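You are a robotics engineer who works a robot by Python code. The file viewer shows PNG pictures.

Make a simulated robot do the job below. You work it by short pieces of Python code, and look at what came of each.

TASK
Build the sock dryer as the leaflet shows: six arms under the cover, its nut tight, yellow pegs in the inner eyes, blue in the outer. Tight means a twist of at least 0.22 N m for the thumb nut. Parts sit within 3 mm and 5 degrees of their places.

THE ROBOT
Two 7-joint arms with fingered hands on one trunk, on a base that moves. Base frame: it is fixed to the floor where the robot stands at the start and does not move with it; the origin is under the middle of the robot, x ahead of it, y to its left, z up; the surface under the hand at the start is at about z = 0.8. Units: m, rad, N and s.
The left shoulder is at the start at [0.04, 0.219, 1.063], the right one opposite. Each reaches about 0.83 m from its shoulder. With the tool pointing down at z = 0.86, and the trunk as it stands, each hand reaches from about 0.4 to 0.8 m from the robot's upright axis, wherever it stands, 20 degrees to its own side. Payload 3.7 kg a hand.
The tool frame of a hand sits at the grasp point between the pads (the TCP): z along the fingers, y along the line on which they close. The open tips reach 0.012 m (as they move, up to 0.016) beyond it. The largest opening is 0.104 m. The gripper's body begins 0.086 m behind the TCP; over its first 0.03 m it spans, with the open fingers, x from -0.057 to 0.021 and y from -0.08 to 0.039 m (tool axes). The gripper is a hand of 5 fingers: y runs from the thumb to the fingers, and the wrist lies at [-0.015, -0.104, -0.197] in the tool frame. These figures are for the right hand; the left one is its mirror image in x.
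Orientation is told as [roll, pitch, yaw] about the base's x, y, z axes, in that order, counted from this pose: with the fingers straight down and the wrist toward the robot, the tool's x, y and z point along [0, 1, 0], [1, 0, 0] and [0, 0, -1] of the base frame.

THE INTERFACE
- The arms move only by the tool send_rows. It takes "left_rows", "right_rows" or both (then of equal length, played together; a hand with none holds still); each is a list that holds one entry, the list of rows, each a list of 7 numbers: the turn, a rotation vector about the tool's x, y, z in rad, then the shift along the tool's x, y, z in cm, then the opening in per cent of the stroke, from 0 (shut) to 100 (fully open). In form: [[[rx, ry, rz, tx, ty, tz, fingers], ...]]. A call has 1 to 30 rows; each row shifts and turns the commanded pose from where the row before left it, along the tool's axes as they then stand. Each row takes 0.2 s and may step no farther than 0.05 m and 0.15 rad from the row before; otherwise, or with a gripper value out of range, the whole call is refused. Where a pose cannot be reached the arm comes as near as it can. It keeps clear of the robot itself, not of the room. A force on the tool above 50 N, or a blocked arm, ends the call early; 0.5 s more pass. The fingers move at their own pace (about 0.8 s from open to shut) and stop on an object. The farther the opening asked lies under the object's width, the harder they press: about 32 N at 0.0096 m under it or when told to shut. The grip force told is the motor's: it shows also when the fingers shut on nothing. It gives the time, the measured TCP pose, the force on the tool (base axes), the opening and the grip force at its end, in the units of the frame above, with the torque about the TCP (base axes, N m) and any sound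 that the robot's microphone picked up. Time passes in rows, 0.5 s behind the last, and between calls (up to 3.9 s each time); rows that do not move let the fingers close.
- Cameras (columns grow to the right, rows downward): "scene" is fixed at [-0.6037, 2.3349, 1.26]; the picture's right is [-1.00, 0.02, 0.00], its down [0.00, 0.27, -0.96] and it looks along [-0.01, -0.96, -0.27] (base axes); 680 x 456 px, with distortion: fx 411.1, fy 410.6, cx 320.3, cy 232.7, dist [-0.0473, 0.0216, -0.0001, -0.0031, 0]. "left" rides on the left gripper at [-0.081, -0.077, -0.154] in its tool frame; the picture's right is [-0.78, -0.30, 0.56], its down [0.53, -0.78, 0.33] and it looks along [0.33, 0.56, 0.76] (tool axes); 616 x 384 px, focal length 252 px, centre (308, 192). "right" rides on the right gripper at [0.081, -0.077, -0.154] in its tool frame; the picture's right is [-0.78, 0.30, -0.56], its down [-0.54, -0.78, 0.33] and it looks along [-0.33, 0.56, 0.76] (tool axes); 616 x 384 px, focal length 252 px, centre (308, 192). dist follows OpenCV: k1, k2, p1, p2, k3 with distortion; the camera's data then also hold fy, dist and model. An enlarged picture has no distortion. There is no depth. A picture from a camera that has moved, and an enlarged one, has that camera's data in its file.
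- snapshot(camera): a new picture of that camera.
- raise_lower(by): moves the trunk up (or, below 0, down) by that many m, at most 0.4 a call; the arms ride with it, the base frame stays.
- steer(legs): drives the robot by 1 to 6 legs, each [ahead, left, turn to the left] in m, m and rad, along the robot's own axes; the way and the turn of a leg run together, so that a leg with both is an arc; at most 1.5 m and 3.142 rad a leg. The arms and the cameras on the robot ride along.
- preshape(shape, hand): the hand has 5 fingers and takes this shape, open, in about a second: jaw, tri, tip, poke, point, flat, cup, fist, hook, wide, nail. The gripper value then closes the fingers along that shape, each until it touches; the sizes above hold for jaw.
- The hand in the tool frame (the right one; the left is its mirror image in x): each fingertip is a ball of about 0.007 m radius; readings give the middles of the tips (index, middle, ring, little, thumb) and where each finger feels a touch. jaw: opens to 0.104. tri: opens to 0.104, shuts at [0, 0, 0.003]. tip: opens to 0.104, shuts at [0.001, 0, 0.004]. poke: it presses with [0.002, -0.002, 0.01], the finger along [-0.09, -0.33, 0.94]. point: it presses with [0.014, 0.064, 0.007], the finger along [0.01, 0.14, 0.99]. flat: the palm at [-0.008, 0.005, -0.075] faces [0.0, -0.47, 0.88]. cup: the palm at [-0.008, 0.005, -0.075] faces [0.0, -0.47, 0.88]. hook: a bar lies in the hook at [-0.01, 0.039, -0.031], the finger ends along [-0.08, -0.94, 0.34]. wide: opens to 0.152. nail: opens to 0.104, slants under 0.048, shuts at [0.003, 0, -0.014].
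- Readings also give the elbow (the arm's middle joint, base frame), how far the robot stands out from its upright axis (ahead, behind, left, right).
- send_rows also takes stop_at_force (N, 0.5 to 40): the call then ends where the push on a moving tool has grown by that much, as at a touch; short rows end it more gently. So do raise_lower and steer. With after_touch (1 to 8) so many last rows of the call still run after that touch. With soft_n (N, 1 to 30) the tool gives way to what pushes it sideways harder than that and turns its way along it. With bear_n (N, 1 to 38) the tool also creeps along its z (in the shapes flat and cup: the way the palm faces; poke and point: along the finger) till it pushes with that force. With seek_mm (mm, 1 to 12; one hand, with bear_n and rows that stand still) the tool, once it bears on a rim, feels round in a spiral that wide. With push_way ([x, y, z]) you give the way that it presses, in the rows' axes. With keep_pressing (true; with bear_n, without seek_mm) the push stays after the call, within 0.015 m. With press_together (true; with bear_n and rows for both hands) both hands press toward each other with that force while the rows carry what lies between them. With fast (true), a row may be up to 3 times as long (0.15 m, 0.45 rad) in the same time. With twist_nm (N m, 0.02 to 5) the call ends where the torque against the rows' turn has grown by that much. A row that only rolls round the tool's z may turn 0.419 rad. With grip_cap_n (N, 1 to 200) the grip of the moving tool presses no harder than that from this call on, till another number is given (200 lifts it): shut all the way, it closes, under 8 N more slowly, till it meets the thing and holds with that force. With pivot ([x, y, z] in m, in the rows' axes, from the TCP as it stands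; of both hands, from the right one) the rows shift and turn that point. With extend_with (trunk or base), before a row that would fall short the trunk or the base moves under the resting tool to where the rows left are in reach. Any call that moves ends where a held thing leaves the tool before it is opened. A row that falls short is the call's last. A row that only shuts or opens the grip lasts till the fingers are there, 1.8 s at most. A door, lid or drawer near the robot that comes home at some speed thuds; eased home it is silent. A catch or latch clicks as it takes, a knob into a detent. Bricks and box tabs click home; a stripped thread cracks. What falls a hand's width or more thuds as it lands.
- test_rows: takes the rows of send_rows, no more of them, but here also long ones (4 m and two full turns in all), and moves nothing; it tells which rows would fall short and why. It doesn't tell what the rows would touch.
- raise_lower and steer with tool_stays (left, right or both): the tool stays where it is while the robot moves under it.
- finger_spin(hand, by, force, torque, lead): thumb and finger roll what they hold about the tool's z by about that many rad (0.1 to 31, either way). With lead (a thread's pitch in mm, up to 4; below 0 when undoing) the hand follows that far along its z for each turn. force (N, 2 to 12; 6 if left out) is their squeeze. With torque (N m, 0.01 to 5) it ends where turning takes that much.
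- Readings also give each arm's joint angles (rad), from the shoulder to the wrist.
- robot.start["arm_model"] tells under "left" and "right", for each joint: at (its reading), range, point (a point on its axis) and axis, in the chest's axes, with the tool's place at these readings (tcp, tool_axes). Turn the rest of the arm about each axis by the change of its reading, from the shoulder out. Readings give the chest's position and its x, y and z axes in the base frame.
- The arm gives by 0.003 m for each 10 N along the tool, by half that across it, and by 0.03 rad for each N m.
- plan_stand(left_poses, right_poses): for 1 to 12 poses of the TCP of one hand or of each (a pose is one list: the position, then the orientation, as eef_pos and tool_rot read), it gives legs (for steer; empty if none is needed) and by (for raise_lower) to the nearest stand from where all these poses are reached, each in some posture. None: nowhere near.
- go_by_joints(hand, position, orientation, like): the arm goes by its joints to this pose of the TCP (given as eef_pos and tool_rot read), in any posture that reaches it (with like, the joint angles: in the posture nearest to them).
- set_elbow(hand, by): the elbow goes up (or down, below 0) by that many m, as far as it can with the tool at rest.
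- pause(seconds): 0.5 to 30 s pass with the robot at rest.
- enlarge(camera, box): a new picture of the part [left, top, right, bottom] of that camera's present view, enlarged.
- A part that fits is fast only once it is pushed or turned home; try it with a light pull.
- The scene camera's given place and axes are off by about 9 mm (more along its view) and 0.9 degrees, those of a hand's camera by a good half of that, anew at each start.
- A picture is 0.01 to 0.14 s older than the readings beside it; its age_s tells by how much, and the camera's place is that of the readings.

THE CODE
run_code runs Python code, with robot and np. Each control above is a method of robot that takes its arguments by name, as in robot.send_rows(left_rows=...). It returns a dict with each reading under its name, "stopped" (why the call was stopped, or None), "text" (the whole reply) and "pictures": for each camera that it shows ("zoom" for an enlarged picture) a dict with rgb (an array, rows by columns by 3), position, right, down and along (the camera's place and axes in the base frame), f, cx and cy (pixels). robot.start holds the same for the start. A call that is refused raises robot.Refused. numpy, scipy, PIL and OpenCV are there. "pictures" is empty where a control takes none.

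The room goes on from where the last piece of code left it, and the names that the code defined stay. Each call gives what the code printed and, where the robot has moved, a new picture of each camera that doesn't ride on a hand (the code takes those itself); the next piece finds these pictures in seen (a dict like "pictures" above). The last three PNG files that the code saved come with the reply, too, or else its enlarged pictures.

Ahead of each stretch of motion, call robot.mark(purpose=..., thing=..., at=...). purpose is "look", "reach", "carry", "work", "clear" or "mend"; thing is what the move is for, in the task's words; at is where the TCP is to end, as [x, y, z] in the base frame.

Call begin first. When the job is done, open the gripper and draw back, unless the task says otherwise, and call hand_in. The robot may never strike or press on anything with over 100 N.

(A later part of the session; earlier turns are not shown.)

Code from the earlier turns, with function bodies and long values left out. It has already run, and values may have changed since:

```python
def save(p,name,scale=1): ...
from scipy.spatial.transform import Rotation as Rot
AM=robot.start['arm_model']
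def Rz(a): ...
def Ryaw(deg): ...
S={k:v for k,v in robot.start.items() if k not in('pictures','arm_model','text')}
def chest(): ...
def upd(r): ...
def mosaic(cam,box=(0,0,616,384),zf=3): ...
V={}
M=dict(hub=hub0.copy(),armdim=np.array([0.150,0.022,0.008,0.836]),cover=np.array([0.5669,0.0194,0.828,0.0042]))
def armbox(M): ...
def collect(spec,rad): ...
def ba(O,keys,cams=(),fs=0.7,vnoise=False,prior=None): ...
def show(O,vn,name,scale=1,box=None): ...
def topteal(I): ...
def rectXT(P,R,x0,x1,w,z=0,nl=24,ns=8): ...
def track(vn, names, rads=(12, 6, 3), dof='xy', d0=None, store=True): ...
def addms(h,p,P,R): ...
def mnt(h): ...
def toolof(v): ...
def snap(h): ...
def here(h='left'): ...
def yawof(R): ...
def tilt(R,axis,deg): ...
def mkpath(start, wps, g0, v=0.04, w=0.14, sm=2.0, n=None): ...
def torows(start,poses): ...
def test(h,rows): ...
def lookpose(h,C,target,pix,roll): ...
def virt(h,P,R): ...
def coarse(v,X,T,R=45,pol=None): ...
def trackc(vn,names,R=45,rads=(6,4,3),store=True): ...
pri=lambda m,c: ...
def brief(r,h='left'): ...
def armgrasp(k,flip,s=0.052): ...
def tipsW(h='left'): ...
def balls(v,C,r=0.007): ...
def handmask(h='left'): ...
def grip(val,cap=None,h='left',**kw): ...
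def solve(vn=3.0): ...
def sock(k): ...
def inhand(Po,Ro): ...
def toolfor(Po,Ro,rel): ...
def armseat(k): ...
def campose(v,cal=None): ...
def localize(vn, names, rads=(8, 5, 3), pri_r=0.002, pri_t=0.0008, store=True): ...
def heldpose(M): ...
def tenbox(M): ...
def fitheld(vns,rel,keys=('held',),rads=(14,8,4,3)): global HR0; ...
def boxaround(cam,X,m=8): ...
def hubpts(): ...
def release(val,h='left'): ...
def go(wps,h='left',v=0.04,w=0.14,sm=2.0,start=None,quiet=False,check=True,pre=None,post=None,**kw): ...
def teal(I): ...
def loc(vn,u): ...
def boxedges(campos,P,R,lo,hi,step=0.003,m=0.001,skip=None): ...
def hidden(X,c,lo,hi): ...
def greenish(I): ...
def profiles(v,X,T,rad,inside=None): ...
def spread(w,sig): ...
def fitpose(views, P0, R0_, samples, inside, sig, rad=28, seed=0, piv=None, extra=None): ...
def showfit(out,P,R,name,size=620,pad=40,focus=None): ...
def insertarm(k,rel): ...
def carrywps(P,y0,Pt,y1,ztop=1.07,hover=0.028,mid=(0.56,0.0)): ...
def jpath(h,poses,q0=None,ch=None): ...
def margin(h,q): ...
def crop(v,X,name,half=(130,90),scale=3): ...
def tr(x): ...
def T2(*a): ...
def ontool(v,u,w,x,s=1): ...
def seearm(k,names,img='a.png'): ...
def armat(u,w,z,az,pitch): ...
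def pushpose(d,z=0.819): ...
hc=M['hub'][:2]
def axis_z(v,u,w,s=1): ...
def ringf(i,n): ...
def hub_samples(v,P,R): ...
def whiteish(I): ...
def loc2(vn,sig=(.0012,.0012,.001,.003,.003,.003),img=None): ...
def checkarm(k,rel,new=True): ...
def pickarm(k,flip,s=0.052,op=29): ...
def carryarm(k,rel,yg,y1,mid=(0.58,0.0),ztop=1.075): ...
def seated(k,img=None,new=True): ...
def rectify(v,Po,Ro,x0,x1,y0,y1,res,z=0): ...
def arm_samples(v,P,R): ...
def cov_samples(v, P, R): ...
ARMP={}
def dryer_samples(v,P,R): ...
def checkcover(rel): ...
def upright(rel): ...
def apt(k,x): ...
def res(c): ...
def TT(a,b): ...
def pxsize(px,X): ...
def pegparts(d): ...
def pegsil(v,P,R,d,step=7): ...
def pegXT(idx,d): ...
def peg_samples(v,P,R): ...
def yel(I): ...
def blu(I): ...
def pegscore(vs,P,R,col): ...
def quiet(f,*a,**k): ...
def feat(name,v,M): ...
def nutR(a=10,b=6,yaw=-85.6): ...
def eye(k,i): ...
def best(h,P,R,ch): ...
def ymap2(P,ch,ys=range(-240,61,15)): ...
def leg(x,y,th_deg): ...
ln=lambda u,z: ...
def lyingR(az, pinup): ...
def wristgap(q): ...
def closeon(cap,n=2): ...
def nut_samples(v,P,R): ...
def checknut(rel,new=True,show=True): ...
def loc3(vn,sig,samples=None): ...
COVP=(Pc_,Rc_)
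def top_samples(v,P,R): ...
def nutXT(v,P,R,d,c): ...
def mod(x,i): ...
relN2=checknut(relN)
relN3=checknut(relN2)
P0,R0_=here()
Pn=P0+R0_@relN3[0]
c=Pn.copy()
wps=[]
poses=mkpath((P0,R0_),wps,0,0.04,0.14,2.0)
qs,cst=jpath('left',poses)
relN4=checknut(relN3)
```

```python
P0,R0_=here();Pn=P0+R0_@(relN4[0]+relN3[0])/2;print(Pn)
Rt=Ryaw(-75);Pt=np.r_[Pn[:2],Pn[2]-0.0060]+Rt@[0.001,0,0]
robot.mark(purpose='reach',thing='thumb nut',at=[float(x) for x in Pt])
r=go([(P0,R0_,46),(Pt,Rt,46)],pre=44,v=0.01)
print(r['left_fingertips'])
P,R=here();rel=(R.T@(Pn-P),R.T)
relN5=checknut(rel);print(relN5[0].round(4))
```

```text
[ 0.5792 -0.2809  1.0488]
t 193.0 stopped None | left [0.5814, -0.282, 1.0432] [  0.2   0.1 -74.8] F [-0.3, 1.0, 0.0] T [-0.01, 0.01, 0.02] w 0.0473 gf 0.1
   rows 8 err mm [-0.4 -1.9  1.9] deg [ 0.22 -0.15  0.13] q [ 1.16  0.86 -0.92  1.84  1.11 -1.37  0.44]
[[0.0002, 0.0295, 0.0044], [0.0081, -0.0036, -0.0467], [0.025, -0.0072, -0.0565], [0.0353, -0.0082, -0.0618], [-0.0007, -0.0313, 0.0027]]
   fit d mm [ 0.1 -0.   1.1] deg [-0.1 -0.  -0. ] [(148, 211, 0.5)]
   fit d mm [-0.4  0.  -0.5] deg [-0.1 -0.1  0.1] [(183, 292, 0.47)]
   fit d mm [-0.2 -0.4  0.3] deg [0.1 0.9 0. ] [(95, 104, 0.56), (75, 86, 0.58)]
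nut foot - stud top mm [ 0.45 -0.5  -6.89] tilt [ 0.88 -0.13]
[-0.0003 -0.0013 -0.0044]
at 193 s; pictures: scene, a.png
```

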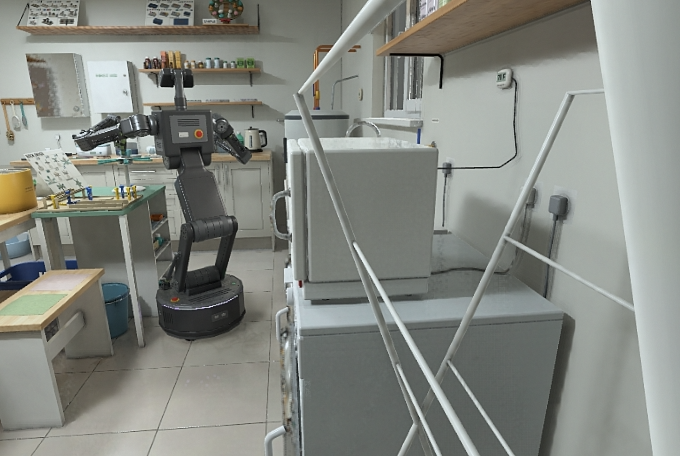

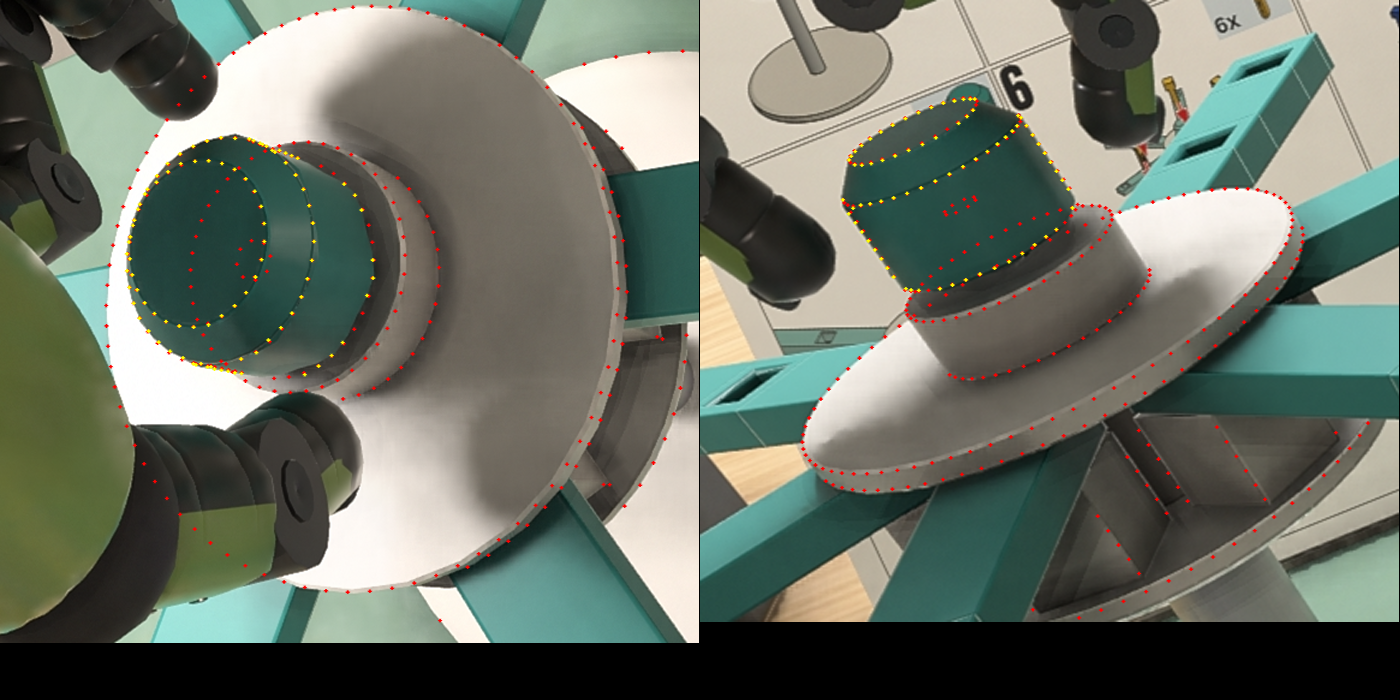

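```python
robot.mark(purpose='work',thing='thumb nut',at=[float(Pt[0]),float(Pt[1]),1.036])
r=robot.send_rows(left_rows=[[[0,0,0,0,0,0.08,38]]],grip_cap_n=200);upd(r)
r=robot.finger_spin(hand='left',by=12.5,force=7,torque=0.25,lead=1.25);brief(r)
relN6=checknut(relN5);print(relN6[0].round(4))
```

```text
t 236.2 stopped None | left [0.5803, -0.2813, 1.0407] [  0.3   0.3 -74.9] F [0.6, 0.1, -0.2] T [0.0, 0.0, 0.05] w 0.0342 gf 0.2
    fingers rolled: 12.462 / strokes: 20
   fit d mm [ 0.3 -0.7  0.2] deg [-0.  -0.1  0. ] [(140, 210, 0.44)]
   fit d mm [-0.4  0.2 -0.6] deg [-0.1 -0.1  0.1] [(181, 292, 0.46)]
   fit d mm [-0.3  0.3  1.5] deg [-0.9  0.  -0. ] [(99, 104, 0.49), (65, 86, 0.46)]
nut foot - stud top mm [ 0.46 -0.91 -9.83] tilt [0.86 0.71]
[-0.0005 -0.0018 -0.0059]
at 236 s; pictures: scene, a.png
```

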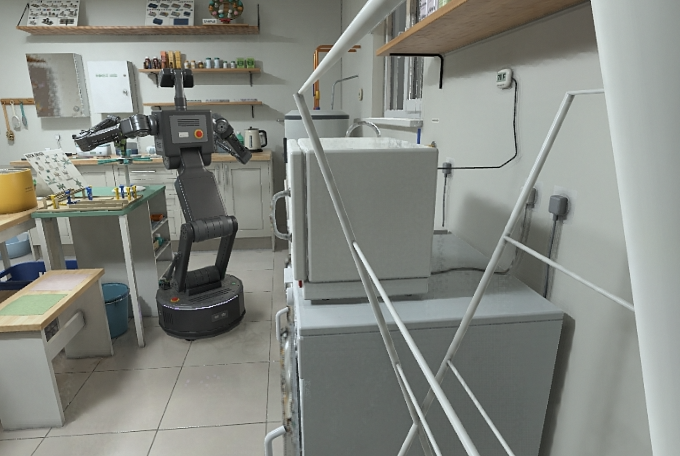

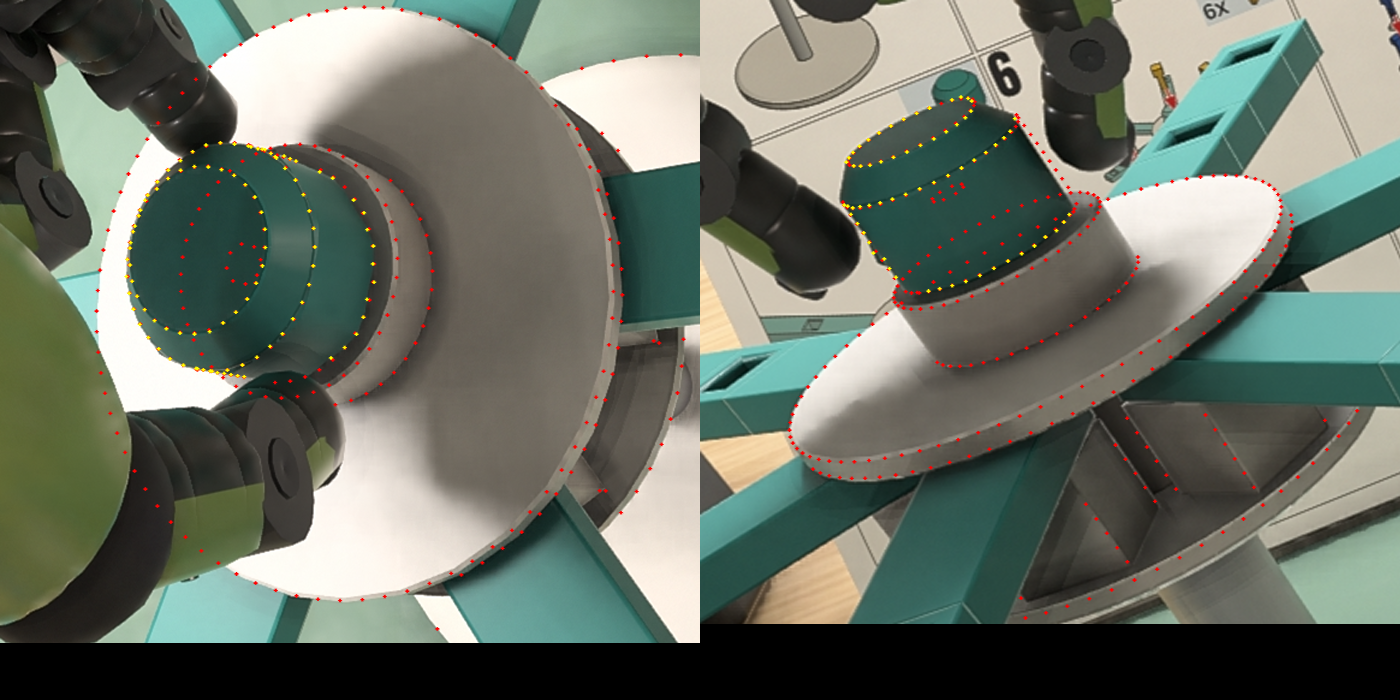

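```python
r=robot.finger_spin(hand='left',by=18,force=8,torque=0.27,lead=1.4);brief(r);print(r['text'][-900:])
relN7=checknut(relN6);print(relN7[0].round(4))
```

```text
t 304.0 stopped the grip shut on nothing | left [0.5661, -0.2983, 1.0426] [  0.    0.6 133.5] F [-2.7, -1.1, 0.3] T [-0.01, -0.01, 0.02] w 0.0007 gf 9.2
    fingers rolled: 12.566 / strokes: 21 / stopped: the grip shut on nothing
 -2.787]
left_elbow: [0.4962, -0.1184, 1.2798]
right_eef_pos: [0.2457, -0.4694, 1.0231]
right_tool_rot: [0.99, -0.164, -0.552]
right_ft_force: [0.2, -0.7, -0.2]
right_mean force: [-0.36, 0.03, -0.19]
right_torque: [-0.01, -0.01, -0.02]
right_grip_width: 0.1037
right_finger_force: 0.1
right_shape: jaw
right_fingertips: [[0.0056, 0.058, 0.0026], [-0.0106, 0.0593, 0.0037], [-0.0282, 0.0588, 0.0003], [-0.0433, 0.0571, -0.0185], [-0.0001, -0.059, 0.0017]]
right_joint angles: [0.386, 0.742, -0.157, 1.726, -1.374, 1.145, -3.004]
right_elbow: [-0.1568, -0.3676, 1.0051]
trunk travel left (down, up): [-0.453, 0.018]
robot x, y, heading: [0.091, 0.0111, -0.909]
stands out: [0.697, 0.303, 0.302, 0.505]
chest position: [0.0955, 0.0098, 1.2161]
chest axes: [[0.6155, -0.7881, -0.0028], [0.7881, 0.6155, 0.0016], [0.0005, -0.0032, 1.0]]
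fingers rolled: 12.566
strokes: 21
stopped: the grip shut on nothing
   fit d mm [0.4 2.9 0.2] deg [-0.2 -0.2  0. ] [(149, 205, 0.5)]
   fit d mm [-2.1  1.6 -2. ] deg [-0.1 -0.1  0. ] [(168, 292, 0.41)]
   fit d mm [1.2 0.6 1.2] deg [ 1.6 -1.3 -0. ] [(16, 103, 0.84), (15, 86, 0.93)]
nut foot - stud top mm [-10.97 -20.1   -6.66] tilt [-0.38  1.07]
[ 0.0006 -0.0018 -0.0071]
at 304 s; pictures: scene, a.png
```

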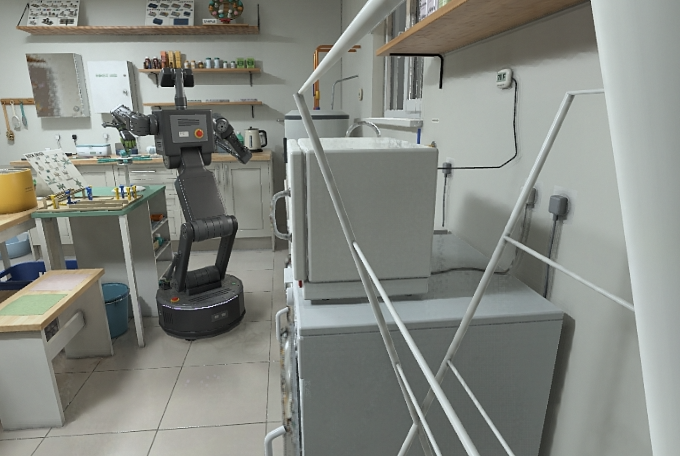

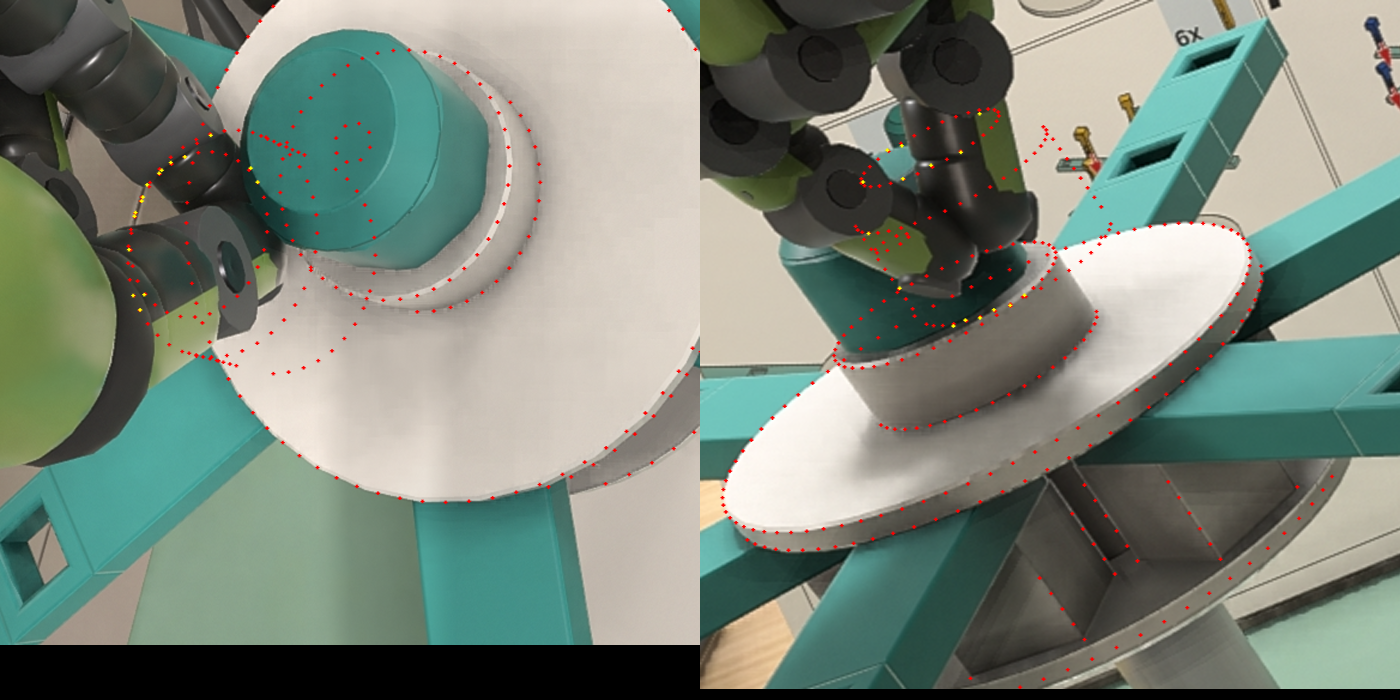

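```python
print(r['text'][:1200])
V['Rw']=mosaic('right',(0,0,616,384),3);save(V['Rw'],'b.png',0.8)
V['Lw']=mosaic('left',(0,0,616,384),3);save(V['Lw'],'c.png',0.8)
print(COVP, M['hub'])
```

```text
clock: 304.0
left_eef_pos: [0.5661, -0.2983, 1.0426]
left_tool_rot: [0.0, 0.01, 2.33]
left_ft_force: [-2.7, -1.1, 0.3]
left_mean force: [-2.77, -0.37, -0.12]
left_torque: [-0.01, -0.01, 0.02]
left_grip_width: 0.0007
left_finger_force: 9.2
left_shape: tip
left_fingertips: [[-0.0007, 0.0101, 0.004], [0.0086, -0.0034, -0.0511], [0.0254, -0.0067, -0.0589], [0.0355, -0.0081, -0.0645], [-0.0001, -0.0007, 0.0015]]
left_joint angles: [1.822, 0.079, -2.522, 0.538, 2.726, -1.984, -2.787]
left_elbow: [0.4962, -0.1184, 1.2798]
right_eef_pos: [0.2457, -0.4694, 1.0231]
right_tool_rot: [0.99, -0.164, -0.552]
right_ft_force: [0.2, -0.7, -0.2]
right_mean force: [-0.36, 0.03, -0.19]
right_torque: [-0.01, -0.01, -0.02]
right_grip_width: 0.1037
right_finger_force: 0.1
right_shape: jaw
right_fingertips: [[0.0056, 0.058, 0.0026], [-0.0106, 0.0593, 0.0037], [-0.0282, 0.0588, 0.0003], [-0.0433, 0.0571, -0.0185], [-0.0001, -0.059, 0.0017]]
right_joint angles: [0.386, 0.742, -0.157, 1.726, -1.374, 1.145, -3.004]
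right_elbow: [-0.1568, -0.3676, 1.0051]
trunk travel left (down, up): [-0.453, 0.018]
robot x, y, heading: [0.091, 0.0111, -0.909]
stands out: [0.697, 0.303, 0.302, 0.505]
chest position: [0.0955, 0
(array([ 0.5786, -0.2823,  1.0224]), array([[ 1.    , -0.    , -0.0037],
       [-0.    ,  1.    , -0.008 ],
       [ 0.0037,  0.008 ,  1.    ]])) [ 0.5783 -0.2808  0.9942 -0.0581  0.033   0.0105]
at 304 s; pictures: b.png, c.png
```

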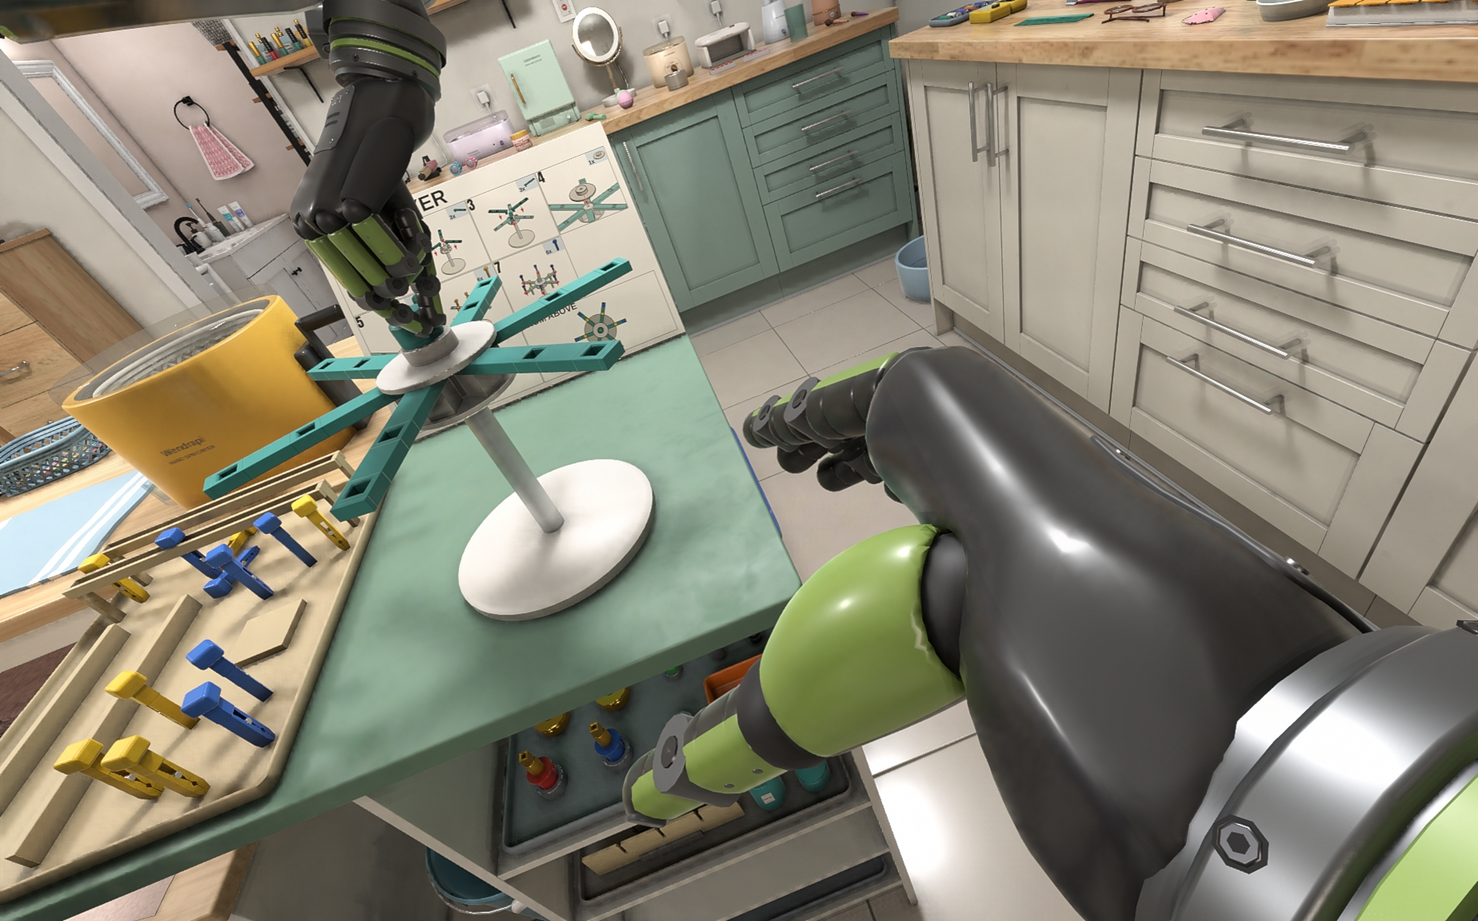

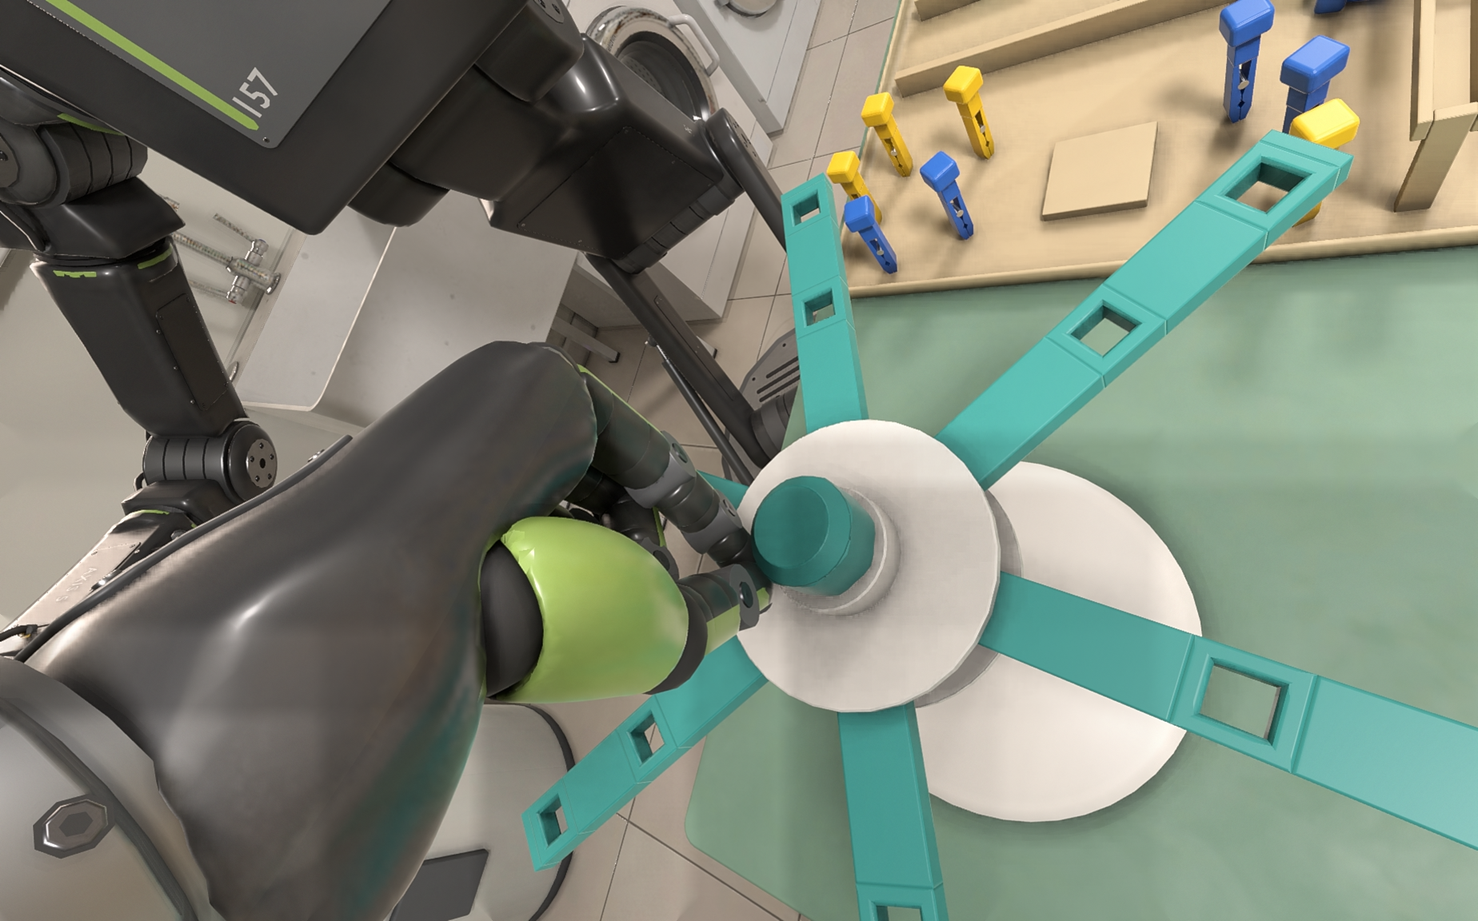

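```python
for vn in('Rw','Lw'):
    v=V[vn];v.pop('fix',None);v['frozen']=False
    P,R,out=fitpose([v],M['hub'][:3].copy(),np.eye(3),hub_samples,None,(.0015,.0015,.001,.003,.003,.02),rad=20)
    showfit(out,P,R,vn+'.png',800,20)
    loc2(vn)
Pc,Rc_,out=fitpose([V['Rw'],V['Lw']],COVP[0]-[0,0,0.002],COVP[1],cov_samples,None,[.0015,.0015,.0015,.01,.01,.001],rad=16)
print(Pc,np.degrees(Rc_[:2,2]))
Po,Ro,out=fitpose([V['Rw'],V['Lw']],np.r_[hc,1.042],np.eye(3),nut_samples,None,[.0015,.0015,.002,.01,.01,.001],rad=16)
print(Po)
for k in range(-2,4):
    Pa,Ra=armseat(k)[:2] if False else ARMP[k]
    Pa2,Ra2,out=fitpose([V['Rw'],V['Lw']],Pa,Ra,arm_samples,greenish,[.001,.001,.001,.02,.04,.01],rad=26)
    print(k,Pa2.round(4),'slope deg',np.degrees(Ra2[2,0]).round(2),'az',np.degrees(np.arctan2(Ra2[1,0],Ra2[0,0])).round(2),'was',np.degrees(Ra[2,0]).round(2))
```

```text
fit d mm [-1.8  1.3  0.3] deg [ 0.   0.2 -0.5] [(100, 112, 0.25)]
   fit d mm [-1.9  1.4  0.3] deg [-0.   0.2 -0.1] [(101, 112, 0.29)]
   fit d mm [0.4 2.7 1.1] deg [-0.1 -0.2 -0. ] [(38, 46, 0.18)]
   fit d mm [0.4 2.6 1.1] deg [-0.1 -0.2 -0. ] [(38, 46, 0.16)]
   fit d mm [-0.2  0.5 -0.3] deg [ 0.3 -0.2 -0. ] [(152, 197, 0.57), (116, 176, 0.67)]
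[ 0.5784 -0.2818  1.0201] [-0.415  -0.7091]
   fit d mm [-0.5  0.1  1.1] deg [-0.1  0.6 -0. ] [(42, 86, 1.16), (97, 103, 0.67)]
[ 0.5778 -0.2808  1.0431]
   fit d mm [ 0.8  0.3 -1.7] deg [ 0.1 -0.8 -1. ] [(201, 275, 0.41), (163, 274, 0.37)]
-2 [ 0.5652 -0.3008  1.0021] slope deg 0.18 az -124.12 was -0.63
   fit d mm [ 0.2 -0.4 -0.5] deg [-0.   0.3  0.3] [(179, 283, 0.24), (58, 240, 0.51)]
-1 [ 0.5885 -0.3017  1.0021] slope deg -0.09 az -64.09 was 0.2
   fit d mm [-0.1 -0.3 -0.6] deg [ 0.1 -0.  -0.4] [(141, 284, 0.37), (81, 172, 0.12)]
0 [ 0.6012 -0.2825  1.002 ] slope deg 0.18 az -4.07 was 0.15
   fit d mm [1.  0.4 1.2] deg [-2.5  0.6 -1.2] [(156, 284, 0.45), (179, 242, 0.4)]
1 [ 0.5914 -0.2608  1.0024] slope deg 0.06 az 55.94 was 0.73
   fit d mm [ 0.  -0.6 -1. ] deg [-0.7 -0.4 -0.5] [(176, 282, 0.5), (181, 278, 0.64)]
2 [ 0.5682 -0.2598  1.0022] slope deg 0.18 az 115.98 was -0.22
   fit d mm [-1.6 -0.8 -0.2] deg [ 1.7  0.3 -0.6] [(197, 274, 0.47), (17, 224, 0.32)]
3 [ 0.5569 -0.2792  1.0023] slope deg -0.33 az 175.68 was -0.08
at 304 s; pictures: Rw.png, Lw.png
```

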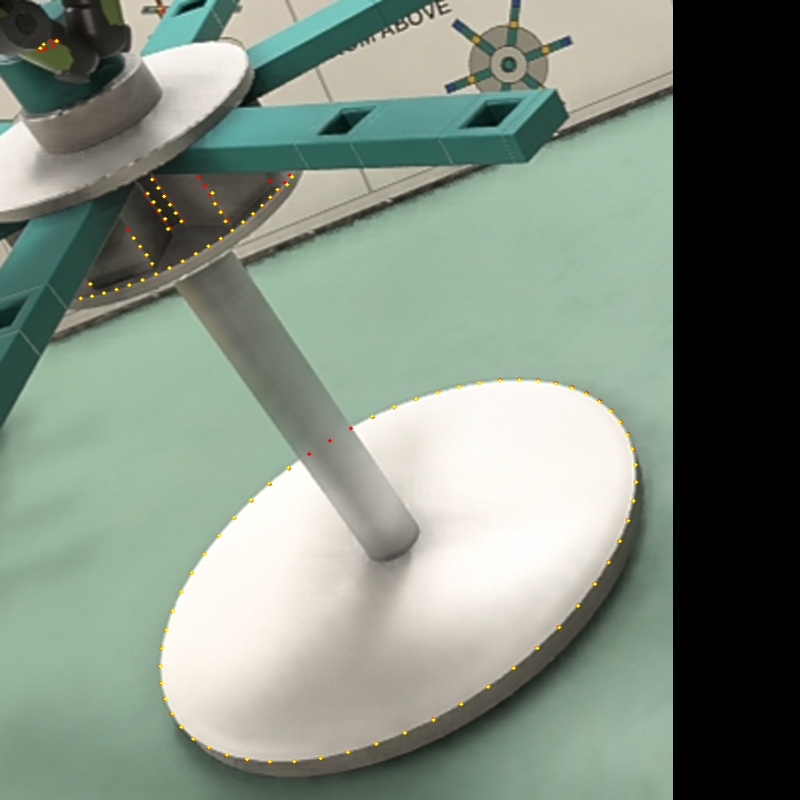

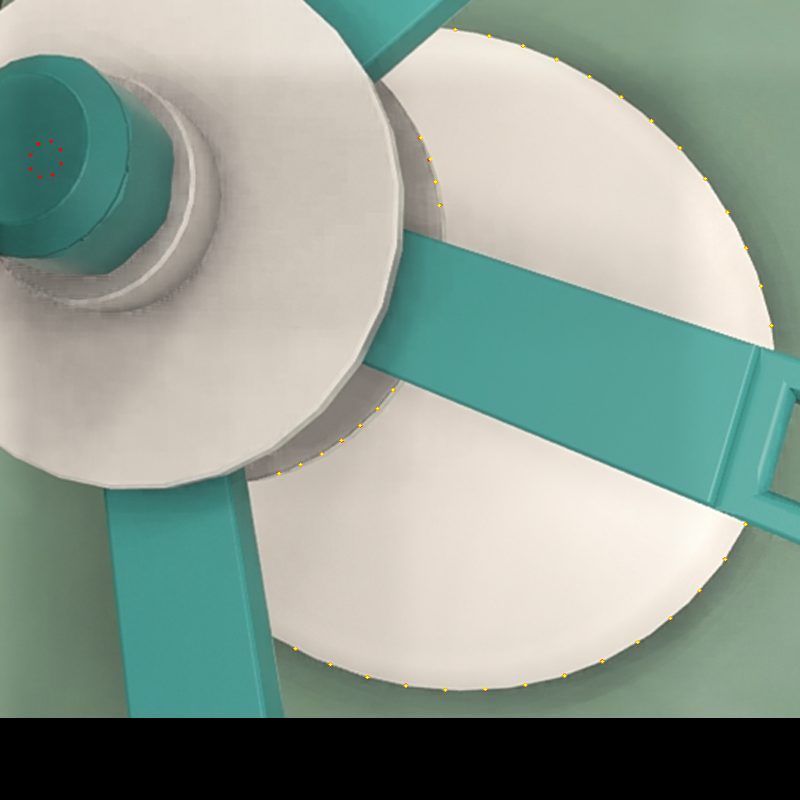

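```python
print(test('left',[[0,0,0,0,0,0,0]]))
print(tipsW().round(4))
P0,R0_=here();print(P0,yawof(R0_))
print(ymap2(np.r_[hc,1.037],chest()))
print(ymap2(np.r_[hc,1.06],chest()))
```

```text
every row is in reach
left fingertips at the last pose, as now bent (base frame): [[0.561, -0.291, 1.037], [0.563, -0.307, 1.092], [0.553, -0.32, 1.1], [0.546, -0.329, 1.106], [0.567, -0.299, 1.039]]
[[ 0.56   -0.291   1.0382]
 [ 0.5622 -0.3068  1.0934]
 [ 0.5523 -0.3207  1.1013]
 [ 0.5459 -0.3286  1.1069]
 [ 0.567  -0.2993  1.0408]]
[ 0.5664 -0.2988  1.0423] 133.4973619205485
0012 346788 766565 44322
..01 345788 766665 43321
at 304 s; pictures: scene
```

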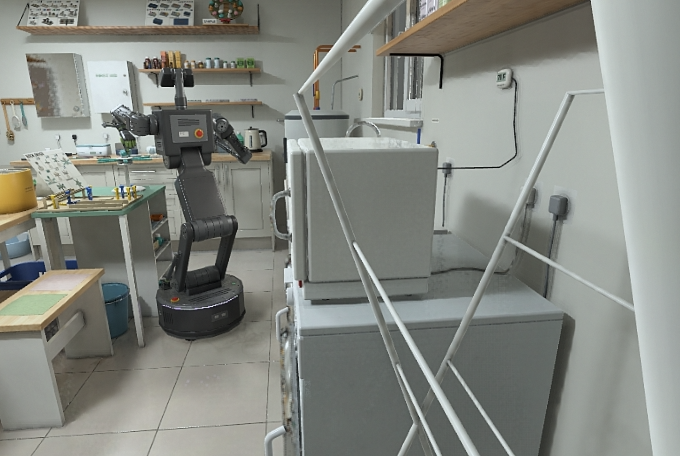

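```python
hn=np.array([0.5778,-0.2790])  # nut in the arm's own frame, from the left view
away=(P0[:2]-hn);away/=np.linalg.norm(away)
wps=[(P0+np.r_[away*0.005,0.004],Ryaw(-222),0,0.005),(P0+np.r_[away*0.005,0.02],Ryaw(-205),20,0.01),(np.r_[hn,1.064],Ryaw(-150),50),(np.r_[hn,1.058],Ryaw(-85),50)]
poses=mkpath((P0,R0_),wps,0,0.04,0.14,2.0);qs,cst=jpath('left',poses);print(len(poses),cst);print(qs[::3].round(2))
robot.mark(purpose='mend',thing='thumb nut',at=[float(hn[0]),float(hn[1]),1.037])
r=go(wps)
COVP=(Pc,np.eye(3))
P,R=here();rel=(R.T@(np.r_[hn,1.043]-P),R.T)
relN8=checknut(rel);print(relN8[0].round(4))
```

```text
21 5.109585422084336
[[ 1.8   0.07 -2.52  0.49  2.73 -2.   -2.78]
 [ 1.8   0.15 -2.33  0.51  2.71 -1.97 -2.46]
 [ 1.82  0.39 -2.07  0.79  2.61 -1.75 -2.  ]
 [ 1.82  0.62 -1.91  1.07  2.49 -1.49 -1.57]
 [ 1.77  0.8  -1.76  1.32  2.29 -1.24 -1.11]
 [ 1.83  0.91 -1.82  1.55  2.08 -0.97 -0.61]
 [ 1.89  0.96 -1.88  1.74  1.71 -0.85  0.06]]
t 309.4 stopped None | left [0.5787, -0.2802, 1.058] [ -0.2   0.  -85.1] F [0.6, 0.4, 0.4] T [-0.01, -0.01, -0.02] w 0.0512 gf 0.1
   rows 21 err mm [ 1.2 -1.  -0.6] deg [ 0.03  0.15 -0.13] q [ 2.12  0.89 -2.18  1.79  1.7  -0.71  0.28]
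   fit d mm [0.9 1.8 1.6] deg [ 0.1 -0.1  0. ] [(148, 212, 0.51)]
   fit d mm [-1.4  2.3  1.1] deg [ 0.2 -0.2 -0.1] [(186, 292, 0.53)]
   fit d mm [ 0.8 -2.   0.3] deg [-1.1  0.9 -0. ] [(97, 104, 0.46), (76, 86, 0.4)]
nut foot - stud top mm [  0.08  -0.42 -12.67] tilt [0.86 1.07]
[-0.0003  0.0008  0.0141]
at 309 s; pictures: scene, a.png
```

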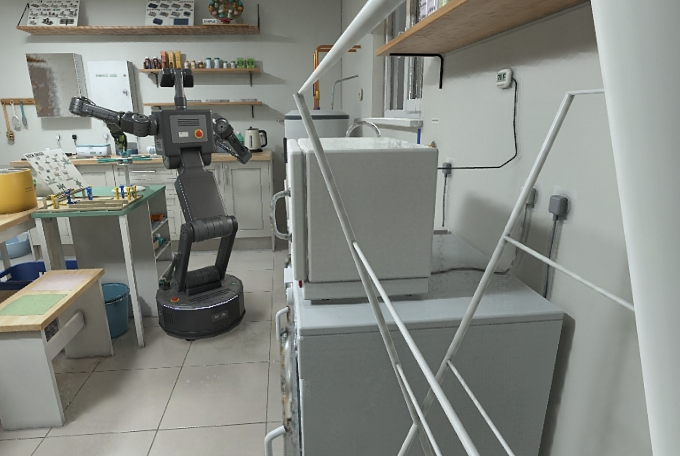

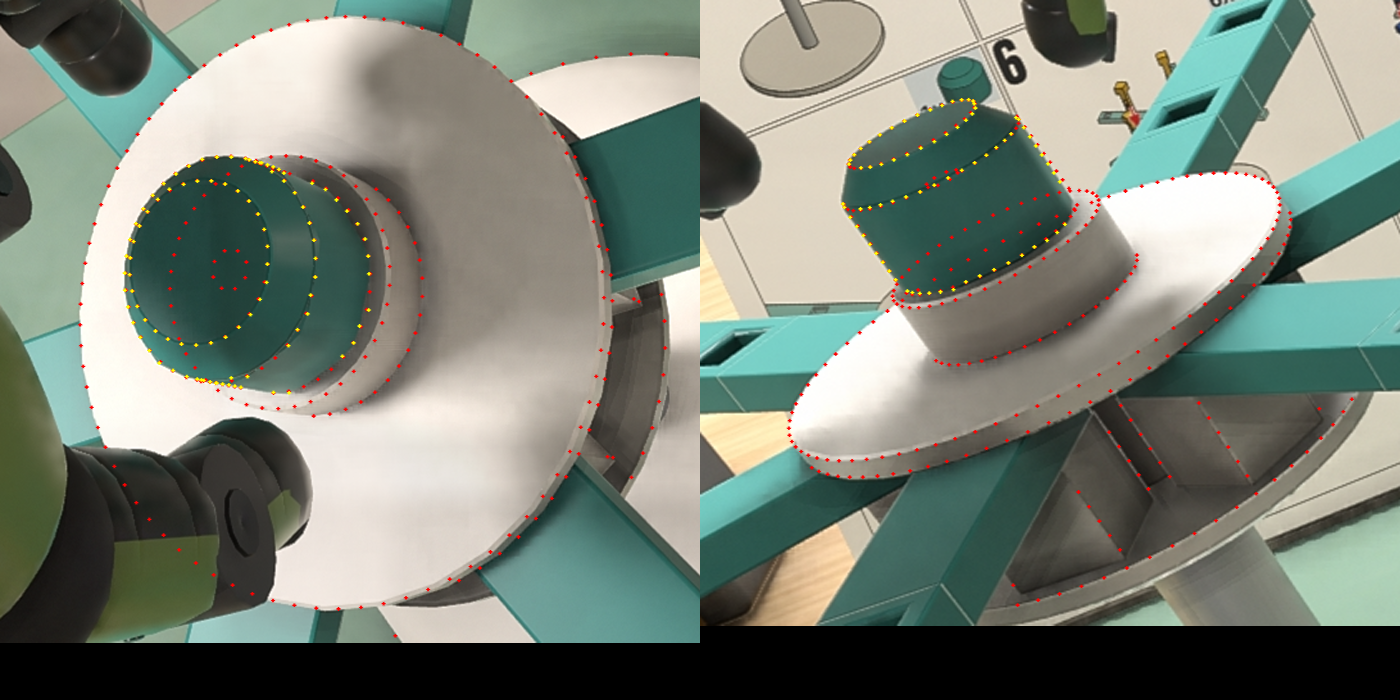

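```python
P,R=here();Pn=P+R@relN8[0]
Rt=Ryaw(-80);Pt=Pn-Rt@np.array([-0.0003,-0.0005,-0.0066])
robot.mark(purpose='reach',thing='thumb nut',at=[float(x) for x in Pt])
r=go([(Pt,Rt,40)],v=0.008)
r=closeon(20,2)
print(r.get('left_mean force'),r['left_torque'])
```

```text
t 310.9 stopped None | left [0.5779, -0.2798, 1.0356] [ -0.1  -0.1 -80. ] F [0.1, -0.1, -0.1] T [-0.02, -0.02, -0.01] w 0.0419 gf 0.1
   rows 5 err mm [-0.5  0.4 -0.6] deg [-0.12  0.02 -0.01] q [ 2.04  0.9  -2.14  1.83  1.5  -0.72  0.5 ]
t 312.8 stopped None | left [0.5777, -0.2797, 1.0356] [ -0.1  -0.1 -80. ] F [-0.3, 0.5, -1.1] T [0.03, 0.02, 0.02] w 0.0261 gf 20.0
   tips [-0.0003, 0.0183, 0.0037] [0.0001, -0.0225, 0.0031]
[-0.3, 0.11, 0.01] [0.03, 0.02, 0.02]
at 313 s; pictures: scene
```

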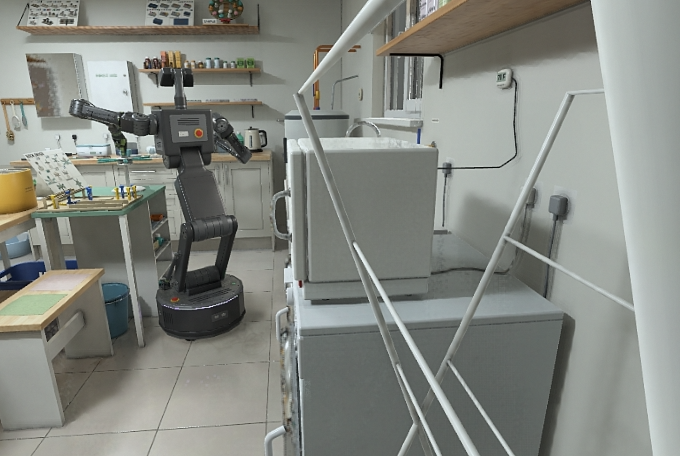

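```python
robot.mark(purpose='work',thing='thumb nut',at=[float(x) for x in Pt])
r=robot.send_rows(left_rows=[[[0,0,0.04,0,0,0,0]]*12],twist_nm=0.28,pivot=[0,-0.001,0]);brief(r)
def standyaw(vn='Rs'):
    V[vn]=mosaic('right',(70,90,290,270),4);v=V[vn]
    P,R,out=fitpose([v],M['hub'][:3].copy(),np.eye(3),dryer_samples,None,(.002,.002,.001,.003,.003,.06),rad=40)
    showfit(out,P,R,'a.png',900,20);return P,R
for k in range(-2,4):
    ph=M['hub'][3]+k*np.pi/3
    ARMP[k]=(np.r_[hc+0.023*np.array([np.cos(ph),np.sin(ph)]),1.0023],Rz(ph))
standyaw()
```

```text
t 315.1 stopped stopped in row 7 (left hand): the torque grew by the amount asked; the commanded pose is now the measured one | left [0.5803, -0.2799, 1.0357] [ -0.1   0.1 -92.8] F [1.6, 2.2, 0.4] T [-0.01, -0.02, 0.28] w 0.0255 gf 19.6
    stopped in row 7 (left hand): the torque grew by the amount asked; the commanded pose is now the measured one
   fit d mm [-1.7  2.   1.2] deg [ 0.1  0.1 -0.7] [(589, 660, 0.41)]
at 315 s; pictures: scene, a.png
```

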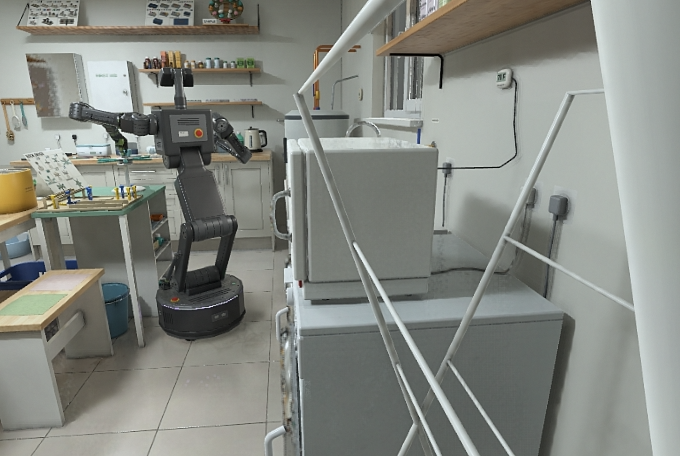

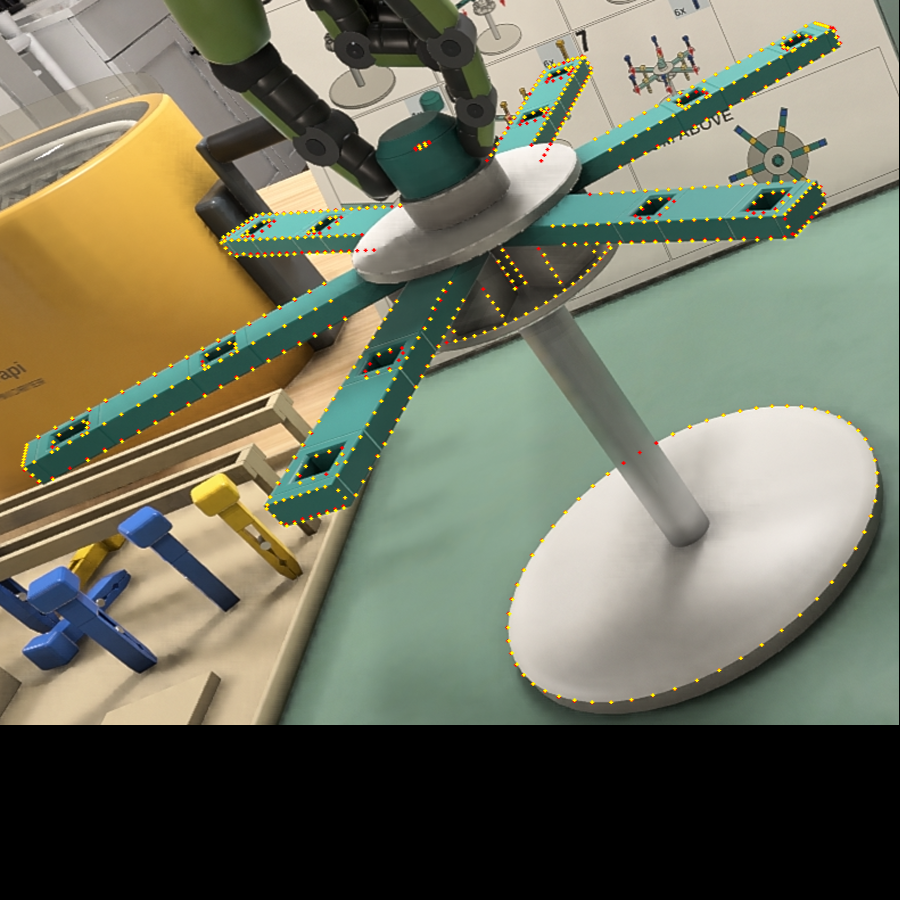

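```python
T=[]
for i in range(3):
    r=robot.pause(seconds=0.5);T.append(r['left_torque']);
print(T,r['left_mean force'])
V['Rc']=mosaic('right',boxaround('right',hubpts(),6),6);save(V['Rc'],'b.png',2)
```

```text
[[-0.01, 0.01, 0.32], [-0.02, -0.04, 0.33], [-0.02, -0.03, 0.4]] [-0.81, 0.4, -0.16]
at 317 s; pictures: scene, b.png
```

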